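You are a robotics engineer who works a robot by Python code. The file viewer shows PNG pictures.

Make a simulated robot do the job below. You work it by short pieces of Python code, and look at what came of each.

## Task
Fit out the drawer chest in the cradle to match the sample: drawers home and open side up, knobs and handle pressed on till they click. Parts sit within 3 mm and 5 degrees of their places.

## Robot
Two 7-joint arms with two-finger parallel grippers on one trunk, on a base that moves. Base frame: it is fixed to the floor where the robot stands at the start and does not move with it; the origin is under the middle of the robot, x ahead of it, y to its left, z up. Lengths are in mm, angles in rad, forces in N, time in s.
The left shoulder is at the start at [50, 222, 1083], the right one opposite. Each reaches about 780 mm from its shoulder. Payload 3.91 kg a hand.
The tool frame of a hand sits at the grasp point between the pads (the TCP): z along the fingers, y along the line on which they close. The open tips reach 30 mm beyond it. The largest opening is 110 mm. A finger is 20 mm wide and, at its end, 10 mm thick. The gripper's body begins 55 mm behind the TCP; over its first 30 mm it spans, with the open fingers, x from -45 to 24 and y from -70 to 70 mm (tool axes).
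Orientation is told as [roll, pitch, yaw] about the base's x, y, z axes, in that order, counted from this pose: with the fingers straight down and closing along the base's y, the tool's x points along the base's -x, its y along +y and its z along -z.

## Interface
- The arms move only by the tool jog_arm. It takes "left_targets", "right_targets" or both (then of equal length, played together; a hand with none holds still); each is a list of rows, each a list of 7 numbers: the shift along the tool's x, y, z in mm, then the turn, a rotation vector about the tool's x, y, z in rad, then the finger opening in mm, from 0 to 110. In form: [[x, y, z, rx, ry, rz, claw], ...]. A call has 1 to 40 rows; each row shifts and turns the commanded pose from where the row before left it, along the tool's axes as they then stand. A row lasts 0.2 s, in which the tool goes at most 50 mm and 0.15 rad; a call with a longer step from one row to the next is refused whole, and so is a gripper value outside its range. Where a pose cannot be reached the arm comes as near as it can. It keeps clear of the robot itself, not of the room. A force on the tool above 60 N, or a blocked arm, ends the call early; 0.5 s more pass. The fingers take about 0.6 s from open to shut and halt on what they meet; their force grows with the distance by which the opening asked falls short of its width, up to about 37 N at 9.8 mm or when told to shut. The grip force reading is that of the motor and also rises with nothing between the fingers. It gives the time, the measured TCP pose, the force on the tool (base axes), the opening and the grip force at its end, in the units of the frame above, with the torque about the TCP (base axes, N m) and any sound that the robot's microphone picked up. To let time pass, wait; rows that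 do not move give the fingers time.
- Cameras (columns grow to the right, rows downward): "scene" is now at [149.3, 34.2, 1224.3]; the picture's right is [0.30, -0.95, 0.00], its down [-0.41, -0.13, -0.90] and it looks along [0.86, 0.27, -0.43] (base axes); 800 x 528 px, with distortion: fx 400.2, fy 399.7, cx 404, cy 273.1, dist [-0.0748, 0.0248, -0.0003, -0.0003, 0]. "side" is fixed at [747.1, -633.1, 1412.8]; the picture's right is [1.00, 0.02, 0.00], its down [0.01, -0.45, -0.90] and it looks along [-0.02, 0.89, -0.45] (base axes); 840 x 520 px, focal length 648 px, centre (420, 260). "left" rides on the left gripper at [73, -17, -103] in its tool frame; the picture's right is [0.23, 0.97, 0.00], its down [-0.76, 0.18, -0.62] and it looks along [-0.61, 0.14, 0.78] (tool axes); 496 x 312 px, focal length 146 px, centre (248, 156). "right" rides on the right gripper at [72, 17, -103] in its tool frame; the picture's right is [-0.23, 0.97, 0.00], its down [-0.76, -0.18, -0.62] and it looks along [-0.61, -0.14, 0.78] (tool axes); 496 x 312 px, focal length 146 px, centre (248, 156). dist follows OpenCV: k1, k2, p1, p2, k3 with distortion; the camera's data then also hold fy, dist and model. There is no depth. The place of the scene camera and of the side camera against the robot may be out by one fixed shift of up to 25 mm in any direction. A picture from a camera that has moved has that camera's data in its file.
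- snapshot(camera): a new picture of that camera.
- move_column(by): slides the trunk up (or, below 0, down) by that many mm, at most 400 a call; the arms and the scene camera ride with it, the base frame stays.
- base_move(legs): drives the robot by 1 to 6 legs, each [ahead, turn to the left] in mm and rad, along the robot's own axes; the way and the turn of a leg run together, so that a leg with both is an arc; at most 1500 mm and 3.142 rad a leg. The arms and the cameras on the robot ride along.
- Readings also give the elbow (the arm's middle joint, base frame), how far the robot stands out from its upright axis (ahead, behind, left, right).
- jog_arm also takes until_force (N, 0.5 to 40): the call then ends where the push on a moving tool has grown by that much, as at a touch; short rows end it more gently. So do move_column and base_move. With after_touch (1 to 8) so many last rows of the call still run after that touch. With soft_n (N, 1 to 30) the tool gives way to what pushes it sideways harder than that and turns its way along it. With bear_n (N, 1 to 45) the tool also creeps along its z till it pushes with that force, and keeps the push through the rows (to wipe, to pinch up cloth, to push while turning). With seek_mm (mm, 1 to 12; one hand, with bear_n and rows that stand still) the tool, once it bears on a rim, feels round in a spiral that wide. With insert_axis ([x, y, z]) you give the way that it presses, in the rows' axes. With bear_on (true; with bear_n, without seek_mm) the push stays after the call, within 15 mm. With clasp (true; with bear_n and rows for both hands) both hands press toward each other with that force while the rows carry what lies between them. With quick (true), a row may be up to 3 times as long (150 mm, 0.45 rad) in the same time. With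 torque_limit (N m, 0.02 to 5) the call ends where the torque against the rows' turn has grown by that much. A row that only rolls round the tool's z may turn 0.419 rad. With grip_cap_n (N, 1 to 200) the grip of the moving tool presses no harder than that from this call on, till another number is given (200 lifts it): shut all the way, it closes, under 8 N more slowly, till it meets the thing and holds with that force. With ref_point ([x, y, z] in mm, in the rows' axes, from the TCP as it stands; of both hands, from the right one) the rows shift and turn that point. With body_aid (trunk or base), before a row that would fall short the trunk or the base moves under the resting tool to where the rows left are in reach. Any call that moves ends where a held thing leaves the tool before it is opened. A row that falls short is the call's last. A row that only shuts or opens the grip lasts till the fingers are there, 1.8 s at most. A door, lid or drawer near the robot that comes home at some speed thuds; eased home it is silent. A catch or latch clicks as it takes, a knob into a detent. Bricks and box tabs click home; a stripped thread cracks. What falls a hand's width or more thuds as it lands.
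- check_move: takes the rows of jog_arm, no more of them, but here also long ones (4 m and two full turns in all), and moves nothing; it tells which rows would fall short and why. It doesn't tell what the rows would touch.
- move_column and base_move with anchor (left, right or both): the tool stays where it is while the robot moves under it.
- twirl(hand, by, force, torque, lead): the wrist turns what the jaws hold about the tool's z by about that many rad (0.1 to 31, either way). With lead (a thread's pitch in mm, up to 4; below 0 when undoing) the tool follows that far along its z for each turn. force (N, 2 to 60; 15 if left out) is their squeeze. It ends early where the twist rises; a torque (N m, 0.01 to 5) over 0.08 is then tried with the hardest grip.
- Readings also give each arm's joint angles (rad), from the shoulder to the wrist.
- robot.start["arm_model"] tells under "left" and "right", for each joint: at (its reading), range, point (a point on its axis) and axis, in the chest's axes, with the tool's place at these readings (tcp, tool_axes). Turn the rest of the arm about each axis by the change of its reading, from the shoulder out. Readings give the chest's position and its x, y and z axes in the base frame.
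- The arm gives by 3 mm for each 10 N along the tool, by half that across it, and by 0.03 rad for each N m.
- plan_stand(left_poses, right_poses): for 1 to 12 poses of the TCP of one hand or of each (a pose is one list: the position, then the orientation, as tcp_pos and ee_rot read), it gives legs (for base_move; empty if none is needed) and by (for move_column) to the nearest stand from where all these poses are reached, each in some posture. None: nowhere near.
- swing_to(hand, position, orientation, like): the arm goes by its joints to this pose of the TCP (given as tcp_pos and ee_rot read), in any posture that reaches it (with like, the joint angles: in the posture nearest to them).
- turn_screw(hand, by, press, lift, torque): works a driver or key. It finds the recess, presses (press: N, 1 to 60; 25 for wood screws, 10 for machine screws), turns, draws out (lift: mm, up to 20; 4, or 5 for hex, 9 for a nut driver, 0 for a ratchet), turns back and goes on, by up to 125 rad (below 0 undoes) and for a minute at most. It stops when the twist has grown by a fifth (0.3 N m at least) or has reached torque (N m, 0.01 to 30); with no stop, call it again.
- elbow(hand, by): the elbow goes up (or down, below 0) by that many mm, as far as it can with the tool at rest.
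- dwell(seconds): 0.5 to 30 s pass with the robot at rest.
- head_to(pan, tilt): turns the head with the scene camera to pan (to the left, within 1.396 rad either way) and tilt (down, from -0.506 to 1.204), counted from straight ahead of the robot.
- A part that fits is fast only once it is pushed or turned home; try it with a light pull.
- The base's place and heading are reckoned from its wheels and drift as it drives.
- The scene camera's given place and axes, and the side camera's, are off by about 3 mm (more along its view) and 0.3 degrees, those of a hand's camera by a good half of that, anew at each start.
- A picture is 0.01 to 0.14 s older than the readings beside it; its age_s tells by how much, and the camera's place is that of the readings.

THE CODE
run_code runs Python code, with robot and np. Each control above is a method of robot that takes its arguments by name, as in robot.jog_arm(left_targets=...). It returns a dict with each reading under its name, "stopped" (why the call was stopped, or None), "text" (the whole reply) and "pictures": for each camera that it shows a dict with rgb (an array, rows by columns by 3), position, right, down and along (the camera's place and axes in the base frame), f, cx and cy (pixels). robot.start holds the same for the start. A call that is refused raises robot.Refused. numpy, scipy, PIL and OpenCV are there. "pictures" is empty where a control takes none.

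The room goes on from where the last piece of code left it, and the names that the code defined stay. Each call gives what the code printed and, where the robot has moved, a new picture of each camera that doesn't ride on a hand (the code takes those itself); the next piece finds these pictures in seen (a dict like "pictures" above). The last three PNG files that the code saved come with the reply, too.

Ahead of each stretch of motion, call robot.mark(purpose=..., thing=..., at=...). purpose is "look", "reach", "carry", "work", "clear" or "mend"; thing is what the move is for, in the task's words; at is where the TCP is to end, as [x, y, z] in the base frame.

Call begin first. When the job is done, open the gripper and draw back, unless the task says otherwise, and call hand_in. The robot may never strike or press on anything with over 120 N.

Request:
begin()

```text
The code runs in /workdir/runs/start0.
t: 0.0
left_tcp_pos: [340.9, 214.9, 1204.7]
left_ee_rot: [0.0, 0.0, 0.0]
left_force: [0.7, -0.4, 1.3]
left_ft_torque: [0.01, 0.0, -0.01]
left_grip_width: 110.0
left_grasp_force: 0.0
left_joint angles: [-0.239, 2.499, 0.827, 1.655, 2.522, -1.773, 0.709]
left_elbow: [121.9, 390.5, 1321.5]
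right_tcp_pos: [398.0, -63.0, 1173.7]
right_ee_rot: [-0.001, 0.0, -0.001]
right_force: [-0.3, -0.5, 0.6]
right_ft_torque: [0.0, -0.02, -0.01]
right_grip_width: 109.8
right_grasp_force: 0.0
right_joint angles: [2.105, 0.326, -1.354, 1.391, 2.044, -2.011, 1.23]
right_elbow: [297.0, -301.1, 1232.3]
trunk travel left (down, up): [-325.0, 157.0]
robot x, y, heading: [-2.2, -4.5, -0.001]
stands out: [444.0, 293.0, 463.0, 366.0]
chest position: [-0.5, 0.9, 1081.8]
chest axes: [[1.0, 0.0, 0.0], [0.0, 1.0, 0.0], [0.0, 0.0, 1.0]]
head pan, tilt: [0.304, 0.447]
at 0 s; pictures: scene, side
```

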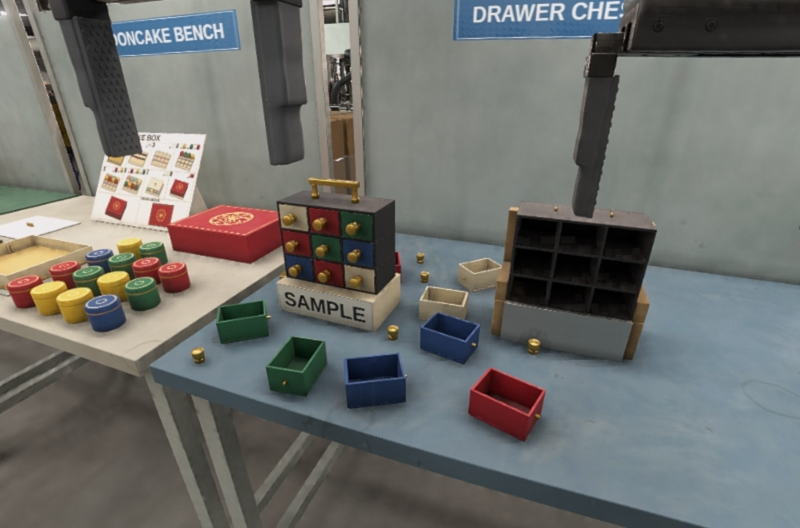

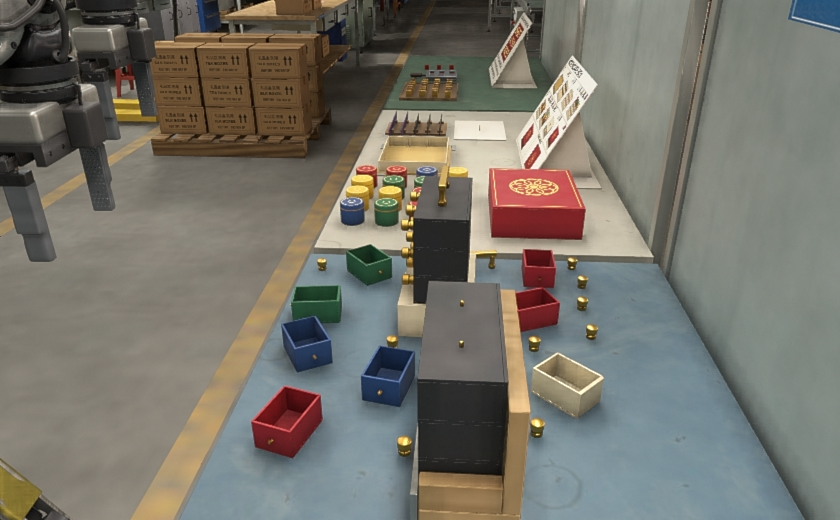

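```python
import numpy as np, cv2
from PIL import Image
s=robot.start
print(s.keys())
for k,v in s.items():
    if k not in('pictures',): print(k, v if k!='text' else '')
for c,p in s['pictures'].items():
    print(c,{k:(v if k!='rgb' else v.shape) for k,v in p.items()})
def save(name,img,crop=None,scale=1):
    im=Image.fromarray(img)
    if crop: im=im.crop(crop)
    im=im.resize((int(im.width*scale),int(im.height*scale)),Image.LANCZOS)
    im.save(name)
save('a.png',s['pictures']['scene']['rgb'],(170,160,450,420),4)
save('b.png',s['pictures']['scene']['rgb'],(400,180,680,450),4)
save('c.png',s['pictures']['side']['rgb'],(230,150,640,480),3)
```

```text
dict_keys(['stopped', 'text', 't', 'left_tcp_pos', 'left_ee_rot', 'left_force', 'left_ft_torque', 'left_grip_width', 'left_grasp_force', 'left_joint angles', 'left_elbow', 'right_tcp_pos', 'right_ee_rot', 'right_force', 'right_ft_torque', 'right_grip_width', 'right_grasp_force', 'right_joint angles', 'right_elbow', 'trunk travel left (down, up)', 'robot x, y, heading', 'stands out', 'chest position', 'chest axes', 'head pan, tilt', 'pictures', 'arm_model'])
stopped None
text 
t 0.0
left_tcp_pos [340.9, 214.9, 1204.7]
left_ee_rot [0.0, 0.0, 0.0]
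left_force [0.7, -0.4, 1.3]
left_ft_torque [0.01, 0.0, -0.01]
left_grip_width 110.0
left_grasp_force 0.0
left_joint angles [-0.239, 2.499, 0.827, 1.655, 2.522, -1.773, 0.709]
left_elbow [121.9, 390.5, 1321.5]
right_tcp_pos [398.0, -63.0, 1173.7]
right_ee_rot [-0.001, 0.0, -0.001]
right_force [-0.3, -0.5, 0.6]
right_ft_torque [0.0, -0.02, -0.01]
right_grip_width 109.8
right_grasp_force 0.0
right_joint angles [2.105, 0.326, -1.354, 1.391, 2.044, -2.011, 1.23]
right_elbow [297.0, -301.1, 1232.3]
trunk travel left (down, up) [-325.0, 157.0]
robot x, y, heading [-2.2, -4.5, -0.001]
stands out [444.0, 293.0, 463.0, 366.0]
chest position [-0.5, 0.9, 1081.8]
chest axes [[1.0, 0.0, 0.0], [0.0, 1.0, 0.0], [0.0, 0.0, 1.0]]
head pan, tilt [0.304, 0.447]
arm_model {'left': {'at': [-0.23894, 2.49966, 0.82729, 1.6537, 2.5227, -1.77413, 0.70913], 'range': [[-1.15192, 2.96706], [-0.40143, 2.56563], [-2.56563, 2.56563], [0.03491, 2.51327], [-2.86234, 2.86234], [-2.00713, 2.00713], [-3.00197, 3.00197]], 'point': [[50.0, 157.8, 0.0], [50.0, 222.2, 0.0], [66.9, 275.7, 69.5], [121.7, 388.6, 236.9], [195.2, 340.9, 271.6], [340.9, 216.1, 311.2], [340.9, 216.1, 256.2]], 'axis': [[0.0, -1.0, 0.0], [0.9716, 0.0, -0.2367], [-0.1896, -0.5987, -0.7782], [0.6192, 0.5422, -0.568], [-0.7437, 0.6371, -0.2026], [-0.6506, -0.7594, -0.0001], [-0.0006, 0.0004, 1.0]], 'slides': [False, False, False, False, False, False, False], 'tcp': [341.0, 216.0, 121.2], 'tool_axes': [[-1.0, -0.0007, -0.0006], [-0.0007, 1.0, -0.0004], [0.0006, -0.0004, -1.0]]}, 'right': {'at': [2.10452, 0.32638, -1.3535, 1.39155, 2.04413, -2.00992, 1.22976], 'range': [[-1.15192, 2.96706], [-0.40143, 2.56563], [-2.56563, 2.56563], [0.03491, 2.51327], [-2.86234, 2.86234], [-2.00713, 2.00713], [-3.00197, 3.00197]], 'point': [[50.0, -157.8, 0.0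], [50.0, -222.2, 0.0], [122.8, -250.9, 43.0], [295.9, -299.2, 150.3], [339.2, -230.1, 197.8], [398.5, -63.1, 281.0], [398.5, -63.1, 226.0]], 'axis': [[0.0, -1.0, 0.0], [0.5088, 0.0, -0.8609], [0.8154, -0.3206, 0.4819], [-0.5563, -0.2041, 0.8055], [0.3026, 0.853, 0.4252], [0.9424, -0.3344, 0.0001], [0.0001, -0.0001, -1.0]], 'slides': [False, False, False, False, False, False, False], 'tcp': [398.5, -63.1, 91.0], 'tool_axes': [[-1.0, 0.0, -0.0001], [0.0, 1.0, -0.0001], [0.0001, -0.0001, -1.0]]}}
scene {'position': array([ 149.3,   34.2, 1224.3]), 'right': array([ 0.2986, -0.9544,  0.    ]), 'down': array([-0.4123, -0.129 , -0.9019]), 'along': array([ 0.8607,  0.2693, -0.432 ]), 'f': 400.2, 'cx': 404.0, 'cy': 273.1, 'fy': 399.7, 'dist': array([-0.0748,  0.0248, -0.0003, -0.0003,  0.    ]), 'model': 'radial', 'age_s': 0.024, 'rgb': (528, 800, 3)}
right {'position': array([ 326.9,  -46.1, 1275.8]), 'right': array([2.274e-01, 9.739e-01, 5.000e-04]), 'down': array([ 0.7618, -0.1781,  0.6228]), 'along': array([ 0.6066, -0.1413, -0.7824]), 'f': 145.8, 'cx': 248.0, 'cy': 156.0, 'age_s': 0.029, 'rgb': (312, 496, 3)}
left {'position': array([ 267.3,  198.7, 1307.5]), 'right': array([-0.2288,  0.9735, -0.0013]), 'down': array([0.7599, 0.1794, 0.6248]), 'along': array([ 0.6084,  0.142 , -0.7809]), 'f': 145.8, 'cx': 248.0, 'cy': 156.0, 'age_s': 0.032, 'rgb': (312, 496, 3)}
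side {'position': array([ 747.1, -633.1, 1412.8]), 'right': array([0.9998, 0.0216, 0.    ]), 'down': array([ 0.0096, -0.4459, -0.895 ]), 'along': array([-0.0193,  0.8948, -0.446 ]), 'f': 647.9, 'cx': 420.0, 'cy': 260.0, 'age_s': 0.066, 'rgb': (520, 840, 3)}
at 0 s; pictures: a.png, b.png, c.png
```

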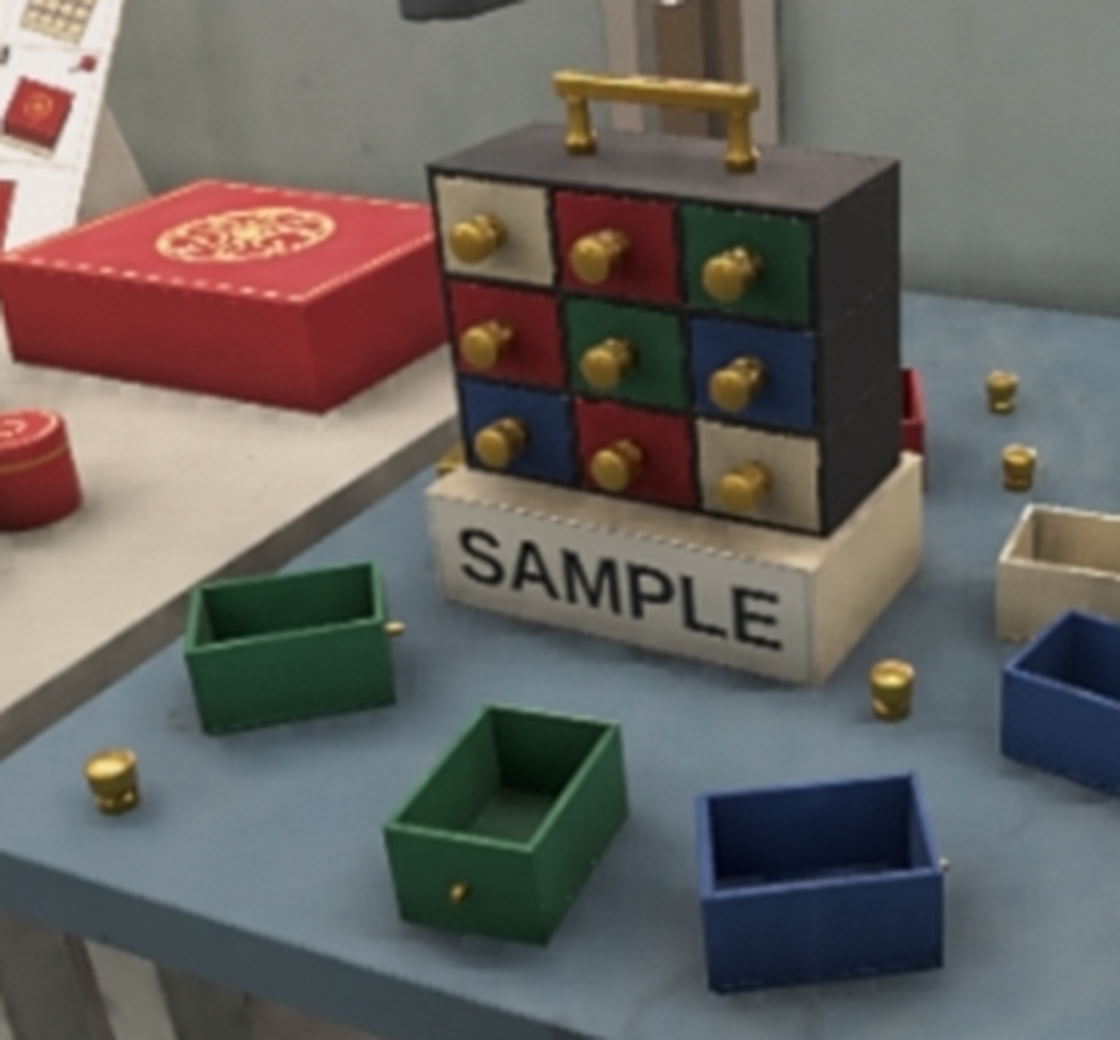

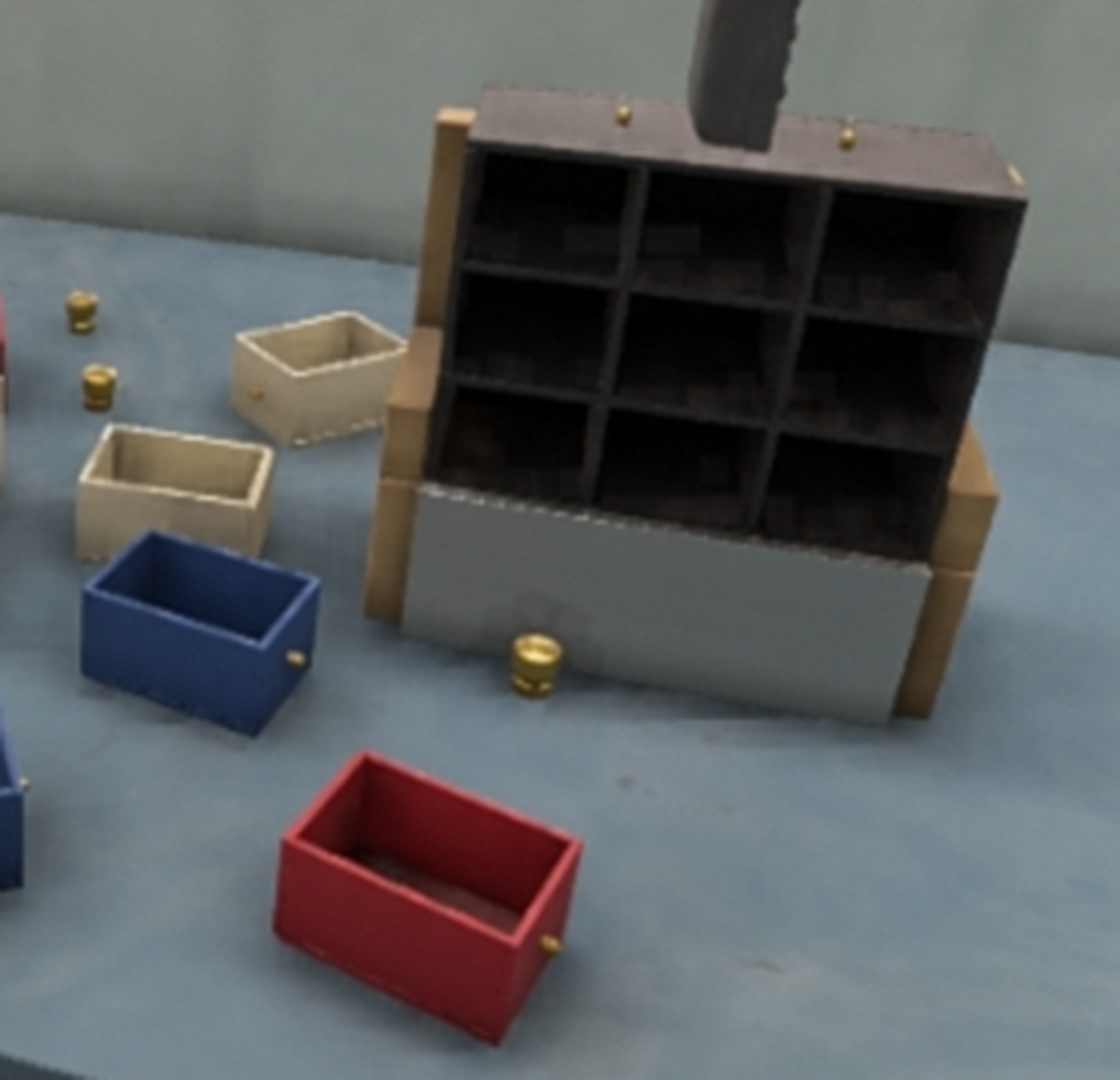

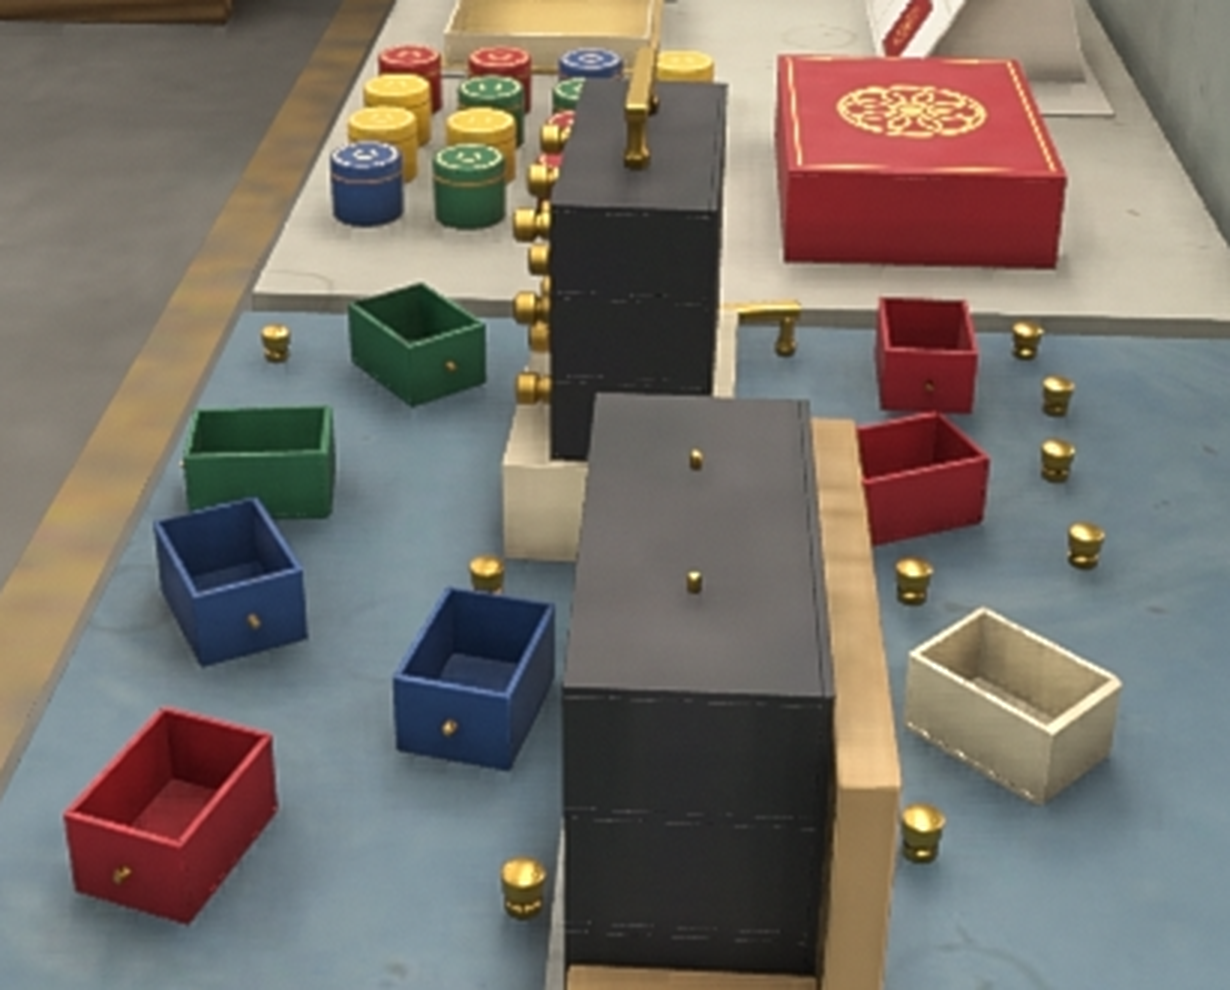

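```python
save('a.png',s['pictures']['left']['rgb'],None,2.5)
save('b.png',s['pictures']['right']['rgb'],None,2.5)
save('c.png',s['pictures']['side']['rgb'],(0,0,220,300),4)
from scipy.spatial.transform import Rotation as Rot
def ray(p,u,v):
    fx=p['f']; fy=p.get('fy',fx)
    if 'dist' in p:
        K=np.array([[fx,0,p['cx']],[0,fy,p['cy']],[0,0,1.]])
        x,y=cv2.undistortPointsIter(np.array([[[u,v]]],float),K,np.array(p['dist'],float),None,None,(3,50,1e-9))[0,0] if hasattr(cv2,'undistortPointsIter') else cv2.undistortPoints(np.array([[[u,v]]],float),K,np.array(p['dist'],float))[0,0]
    else:
        x=(u-p['cx'])/fx; y=(v-p['cy'])/fy
    d=np.array(p['along'])+x*np.array(p['right'])+y*np.array(p['down'])
    return np.array(p['position'],float),d/np.linalg.norm(d)
def proj(p,X):
    X=np.atleast_2d(np.array(X,float))-np.array(p['position'])
    z=X@np.array(p['along']); x=X@np.array(p['right'])/z; y=X@np.array(p['down'])/z
    if 'dist' in p:
        k1,k2,p1,p2,k3=p['dist']; r2=x*x+y*y; c=1+k1*r2+k2*r2**2+k3*r2**3
        x,y=x*c+2*p1*x*y+p2*(r2+2*x*x), y*c+p1*(r2+2*y*y)+2*p2*x*y
    return np.stack([p['cx']+p['f']*x,p['cy']+p.get('fy',p['f'])*y],-1)
def tri(*obs):
    A=np.zeros((3,3));b=np.zeros(3);R=[]
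    for p,u,v in obs:
        o,d=ray(p,u,v);M=np.eye(3)-np.outer(d,d);A+=M;b+=M@o;R.append((o,M))
    X=np.linalg.solve(A,b)
    return X,[round(float(np.linalg.norm(M@(X-o))),1) for o,M in R]
def onz(p,u,v,z):
    o,d=ray(p,u,v);return o+d*(z-o[2])/d[2]
np.set_printoptions(precision=1,suppress=True,linewidth=160)
S0=s['pictures']['scene'];D0=s['pictures']['side']
pairs={'k1':((198,355),(322,264)),'k2':((393,332.5),(392,341.5)),'k3':((534,346),(404.5,445)),'pinL':((556,208.5),(461.7,303)),'pinR':((612,214.5),(461.3,344)),
'redpin':((537.5,416),(270.7,441.5)),'bluepin':((474,344.5),(379.7,392.3)),'chestFR':((656.5,230),(418,379.5)),'chestFL':((517.5,215),(418,290)),'chestBL':((521,201.5),(499.5,283.5))}
for k,(a,b) in pairs.items(): print(k,*tri((S0,*a),(D0,*b)))
```

```text
k1 [530.9 494.2 840.3] [0.2, 0.2]
k2 [684.3 221.4 842.2] [0.8, 0.8]
k3 [714.1  -9.1 841.7] [0.2, 0.2]
pinL [ 780.   -12.5 1051.7] [0.7, 0.7]
pinR [ 776.7  -92.7 1051.3] [0.7, 0.7]
redpin [548.  -15.9 850.9] [0.2, 0.2]
bluepin [676.1  83.4 851.4] [0.0, 0.0]
chestFR [ 735.  -145.3 1046.8] [0.8, 0.8]
chestFL [ 731.9   40.  1044.7] [6.5, 6.5]
chestBL [ 826.5   41.6 1046.4] [0.1, 0.1]
at 0 s; pictures: a.png, b.png, c.png
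```

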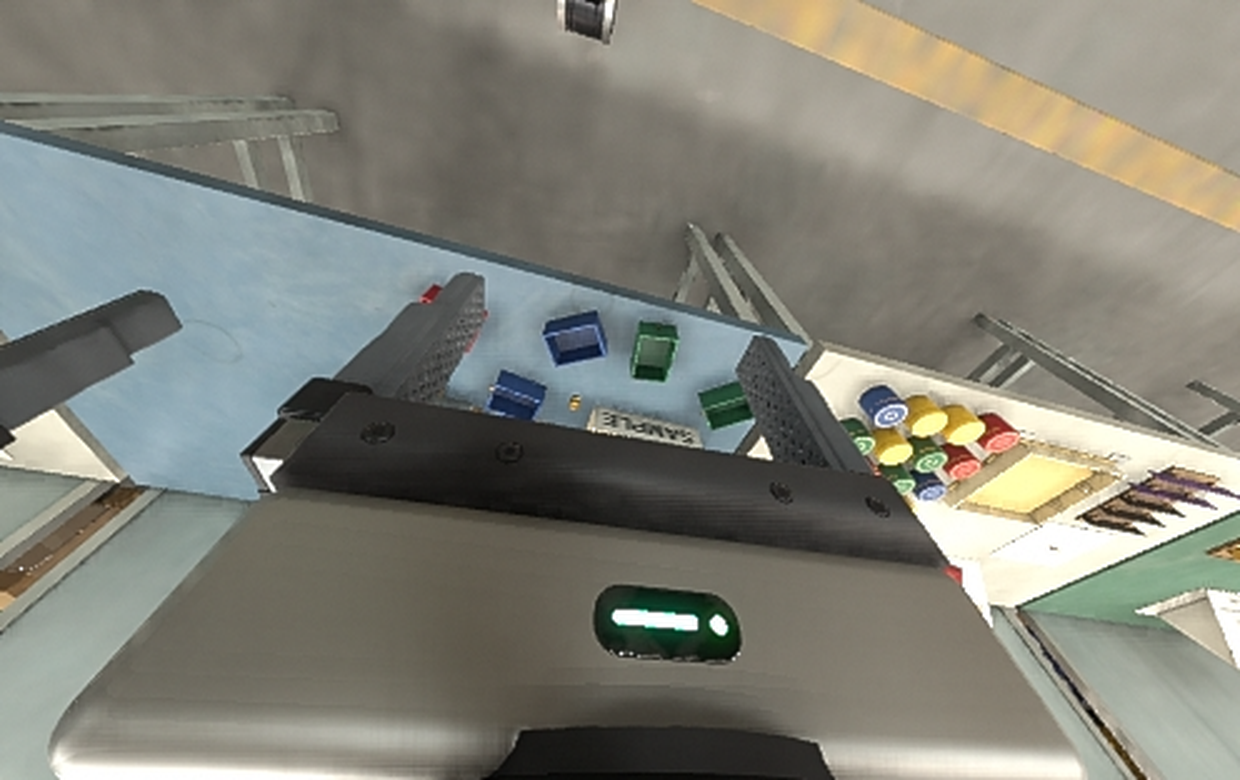

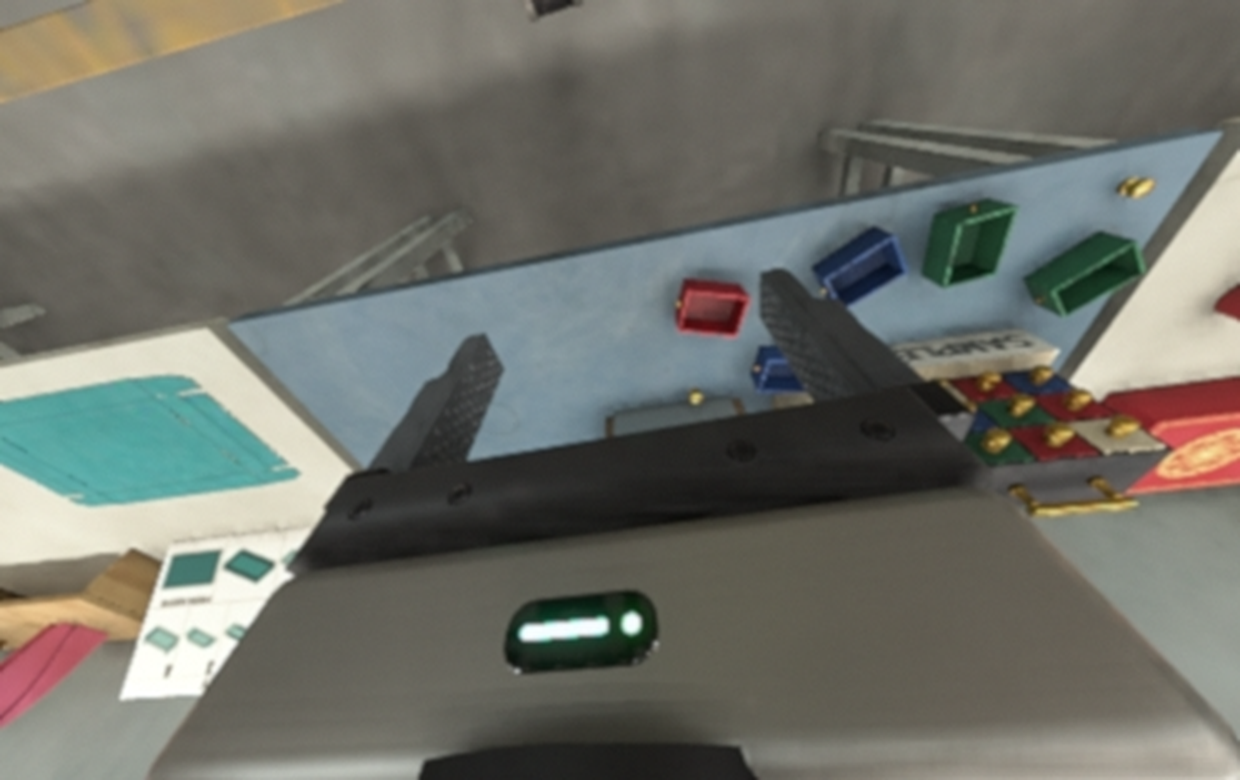

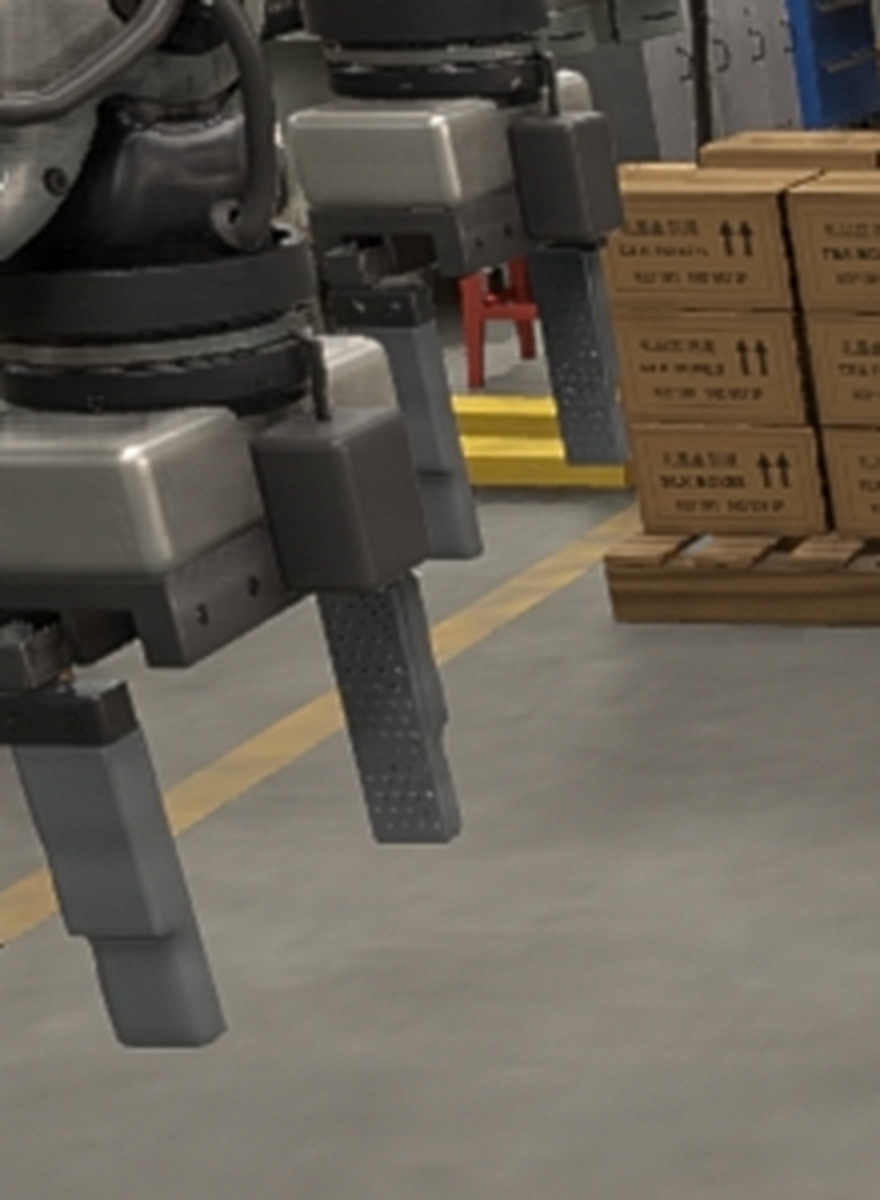

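```python
from PIL import ImageDraw
R0=np.diag([-1.,1,-1])
def Rtool(rpy): return Rot.from_euler('xyz',rpy).as_matrix()@R0
def rpy_of(R): return Rot.from_matrix(R@R0.T).as_euler('xyz')
def overlay(name,p,crop,scale,pts=(),lines=(),grid=0,gamma=1.0):
    img=p['rgb']
    if gamma!=1: img=(255*(img/255.)**gamma).astype(np.uint8)
    im=Image.fromarray(img).crop(crop); im=im.resize((int(im.width*scale),int(im.height*scale)),Image.BICUBIC)
    d=ImageDraw.Draw(im)
    f=lambda q:((q[0]+0.5-crop[0])*scale,(q[1]+0.5-crop[1])*scale)
    if grid:
        for u in range((crop[0]//grid+1)*grid,crop[2],grid):
            x=f((u,0))[0]; d.line([(x,0),(x,8)],fill=(255,255,0)); d.text((x+2,8),str(u),fill=(255,255,0))
            for v in range((crop[1]//grid+1)*grid,crop[3],grid):
                y=f((0,v))[1]; d.point([(x,y),(x+1,y),(x-1,y),(x,y+1),(x,y-1)],fill=(255,255,0))
        for v in range((crop[1]//grid+1)*grid,crop[3],grid):
            y=f((0,v))[1]; d.line([(0,y),(8,y)],fill=(255,255,0)); d.text((10,y-5),str(v),fill=(255,255,0))
    for X in pts:
        x,y=f(proj(p,X)[0]); d.line([(x-5,y),(x+5,y)],fill=(255,0,255)); d.line([(x,y-5),(x,y+5)],fill=(255,0,255))
    for A,B in lines:
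        q=proj(p,np.linspace(A,B,8)); d.line([f(a) for a in q],fill=(0,255,255))
    if name: im.save(name)
    return im
def box_lines(c,R,h):
    L=[];c=np.array(c,float);h=np.array(h,float)
    for ax in range(3):
        o=[i for i in range(3) if i!=ax]
        for a in(-1,1):
            for b in(-1,1):
                v=np.zeros(3);v[o[0]]=a;v[o[1]]=b;v1=v.copy();v[ax]=-1;v1[ax]=1
                L.append((c+R@(v*h),c+R@(v1*h)))
    return L
def finger_lines(pos,rpy,w):
    R=Rtool(rpy);L=[]
    for sg in(-1,1): L+=box_lines(np.array(pos)+R@np.array([0,sg*(w/2+5),15]),R,[10,5,15])
    return L
FL=finger_lines(s['left_tcp_pos'],s['left_ee_rot'],110)+finger_lines(s['right_tcp_pos'],s['right_ee_rot'],109.8)
overlay('a.png',D0,(0,80,150,280),6,lines=FL,grid=10)
i1=overlay(None,S0,(70,80,330,190),4.5,lines=FL,grid=10); i2=overlay(None,S0,(540,120,800,230),4.5,lines=FL,grid=10)
def stack(name,ims,horiz=False):
    W=sum(i.width for i in ims) if horiz else max(i.width for i in ims); H=max(i.height for i in ims) if horiz else sum(i.height for i in ims)
    o=Image.new('RGB',(W,H));k=0
    for i in ims:
        o.paste(i,(k,0) if horiz else (0,k)); k+=i.width if horiz else i.height
    o.save(name);return o
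stack('b.png',[i1,i2])
stack('c.png',[overlay(None,s['pictures'][h],(130,90,370,200),5,lines=FL,grid=10) for h in('left','right')])
```

```text
at 0 s; pictures: a.png, b.png, c.png
```

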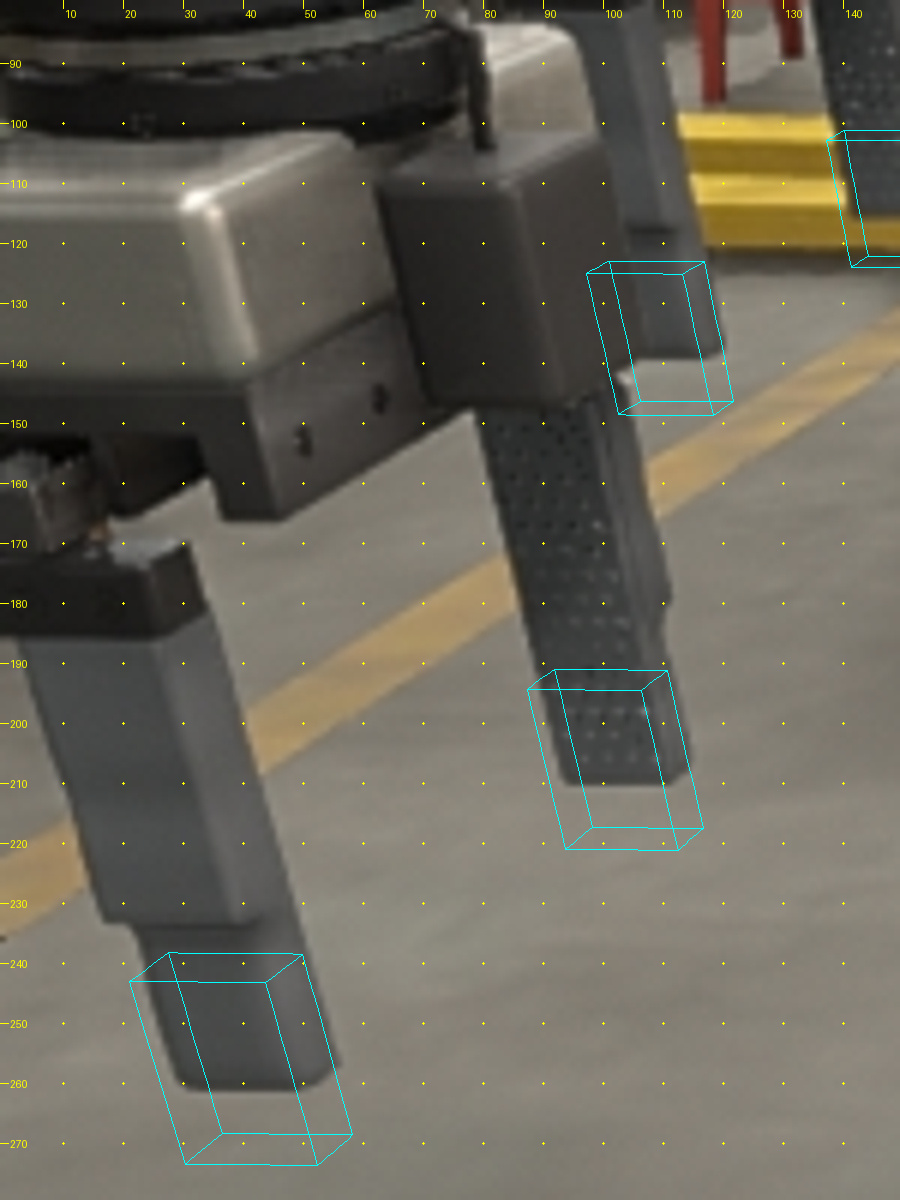

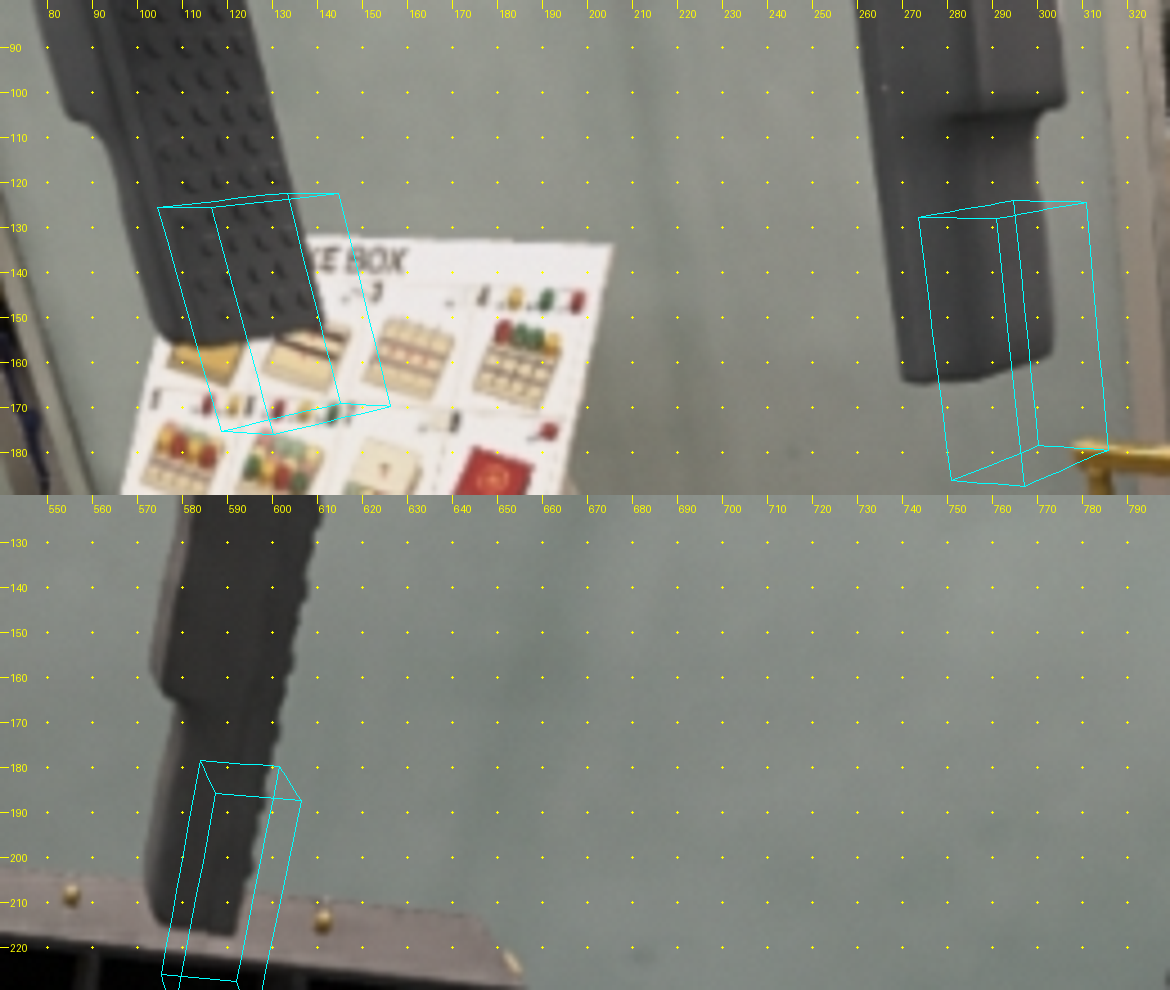

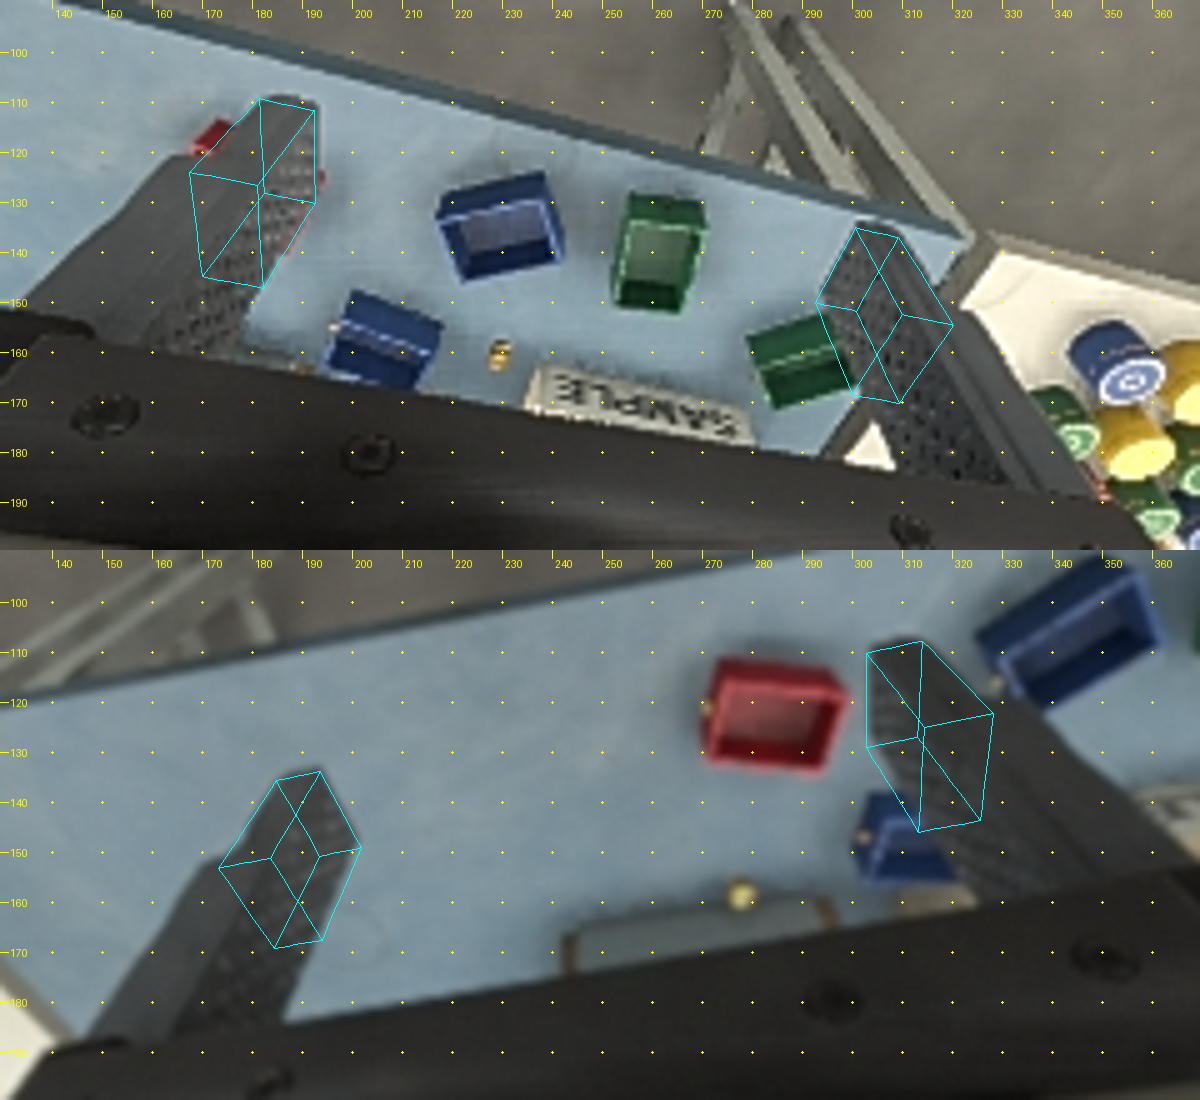

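```python
from scipy.optimize import least_squares
def TP(h,v,st=s): return np.array(st[h+'_tcp_pos'])+Rtool(st[h+'_ee_rot'])@np.array(v,float)
obsD=[(TP('right',(10,-65,30)),(29.5,261)),(TP('right',(-10,-65,30)),(51.5,261.2)),(TP('right',(-10,-55,30)),(56.8,256.5)),(TP('right',(10,55,30)),(93,210)),(TP('right',(-10,55,30)),(111,210.2)),(TP('left',(-10,-65,30)),(117.3,139.3))]
obsS=[(TP('left',(10,65,30)),(105,155.5)),(TP('left',(10,55,30)),(116,156.5)),(TP('left',(-10,55,30)),(142,151.5)),(TP('left',(10,-55,30)),(270.2,164)),(TP('left',(10,-65,30)),(286,164.8)),(TP('left',(-10,-65,30)),(303.7,159)),(TP('right',(10,55,30)),(592.3,217.7)),(TP('right',(10,65,30)),(574,216))]
def shifted(p,d):
    q=dict(p);q['position']=np.array(p['position'])+d;return q
for nm,P,O in(('side',D0,obsD),('scene',S0,obsS)):
    f=lambda d:np.concatenate([proj(shifted(P,d),X)[0]-uv for X,uv in O])
    r=least_squares(f,np.zeros(3));print(nm,r.x,r.fun)
f=lambda d:np.concatenate([proj(shifted(P,d),X)[0]-uv for P,O in((D0,obsD),(S0,obsS)) for X,uv in O])
r=least_squares(f,np.zeros(3));print(r.x,r.fun)
overlay('a.png',S0,(480,190,670,370),6,grid=10,gamma=0.6)
overlay('b.png',D0,(390,270,550,520),4.5,grid=10,gamma=0.7)
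```

```text
side [  0.8  -4.5 -10.5] [-0.5 -0.2 -0.3 -0.1  0.3 -0.4 -0.1  0.3  0.6  0.2  0.2  0.3]
scene [  2.3  -4.3 -12.3] [-0.3  0.4  0.3 -0.   1.9 -0.2 -1.8 -0.4 -1.  -0.4  1.2 -1.   0.2  0.9  0.1  0.8]
[  1.4  -4.8 -11.8] [-1.3 -1.6 -1.1 -1.6 -0.6 -1.8 -0.8 -1.  -0.1 -1.1 -0.3 -0.8  0.8  0.9  1.4  0.5  2.7  0.3 -1.4  0.1 -0.7  0.2  1.4 -0.5 -1.   1.1 -1.1  1.1]
at 0 s; pictures: a.png, b.png
```

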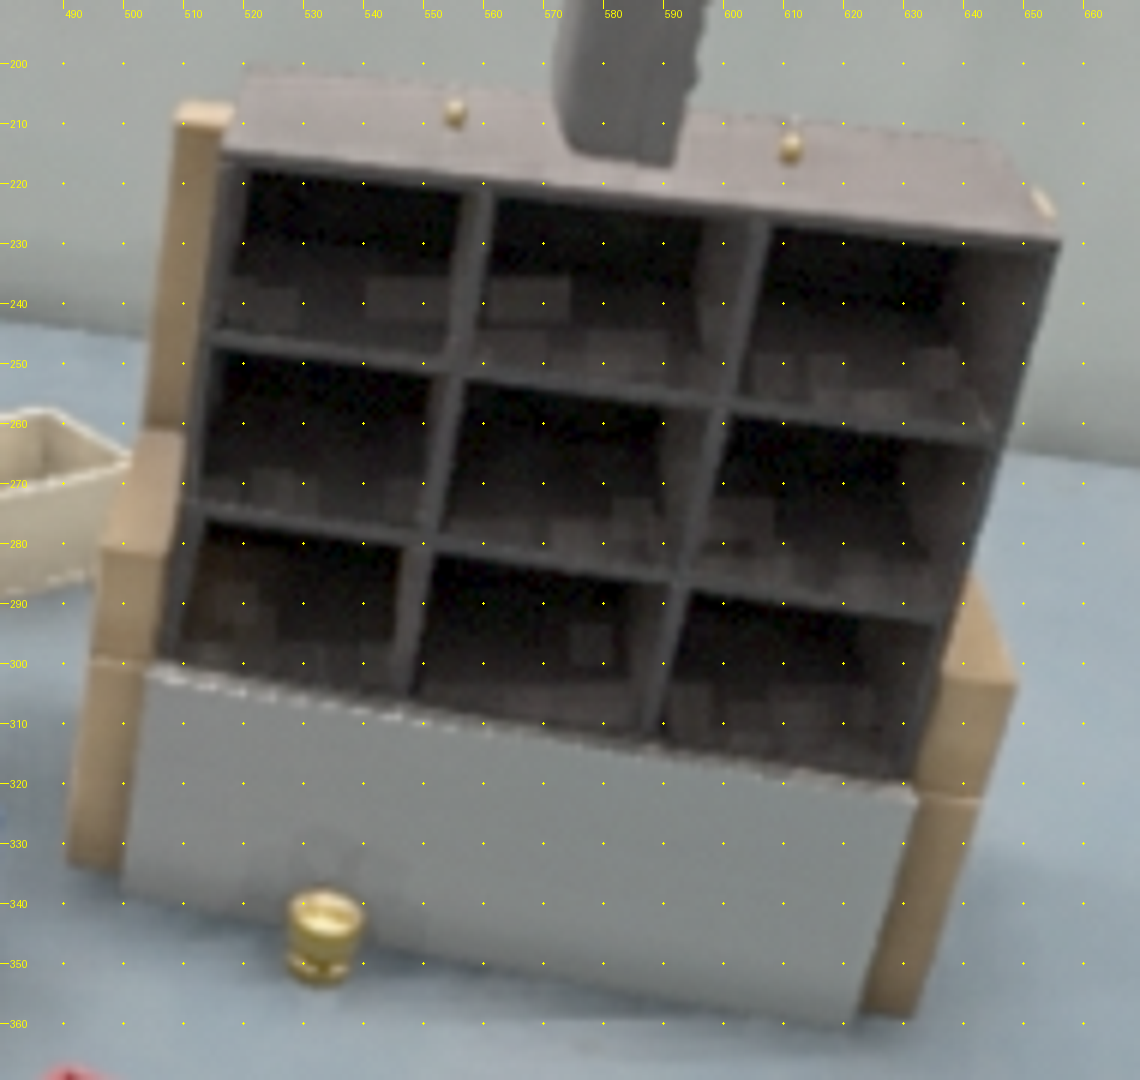

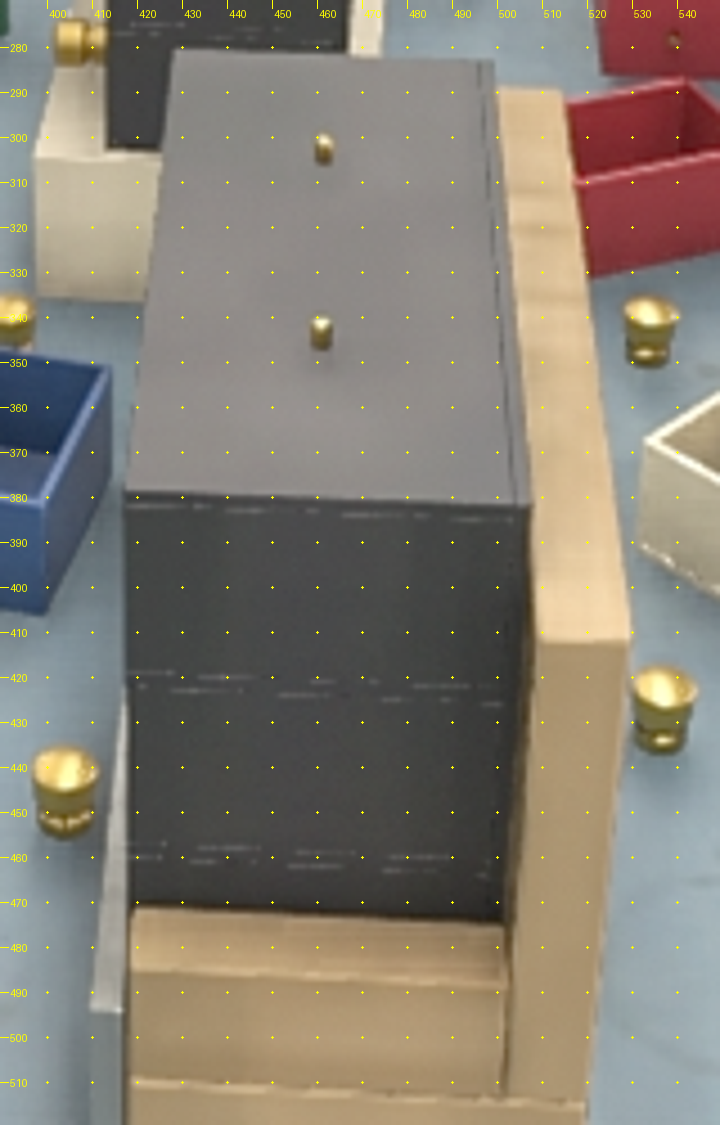

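```python
overlay('a.png',S0,(180,290,420,420),5.5,grid=10,gamma=0.75)
overlay('b.png',S0,(380,240,560,450),5.5,grid=10,gamma=0.75)
overlay('c.png',D0,(240,235,425,465),5.5,grid=10,gamma=0.75)
```

```text
at 0 s; pictures: a.png, b.png, c.png
```

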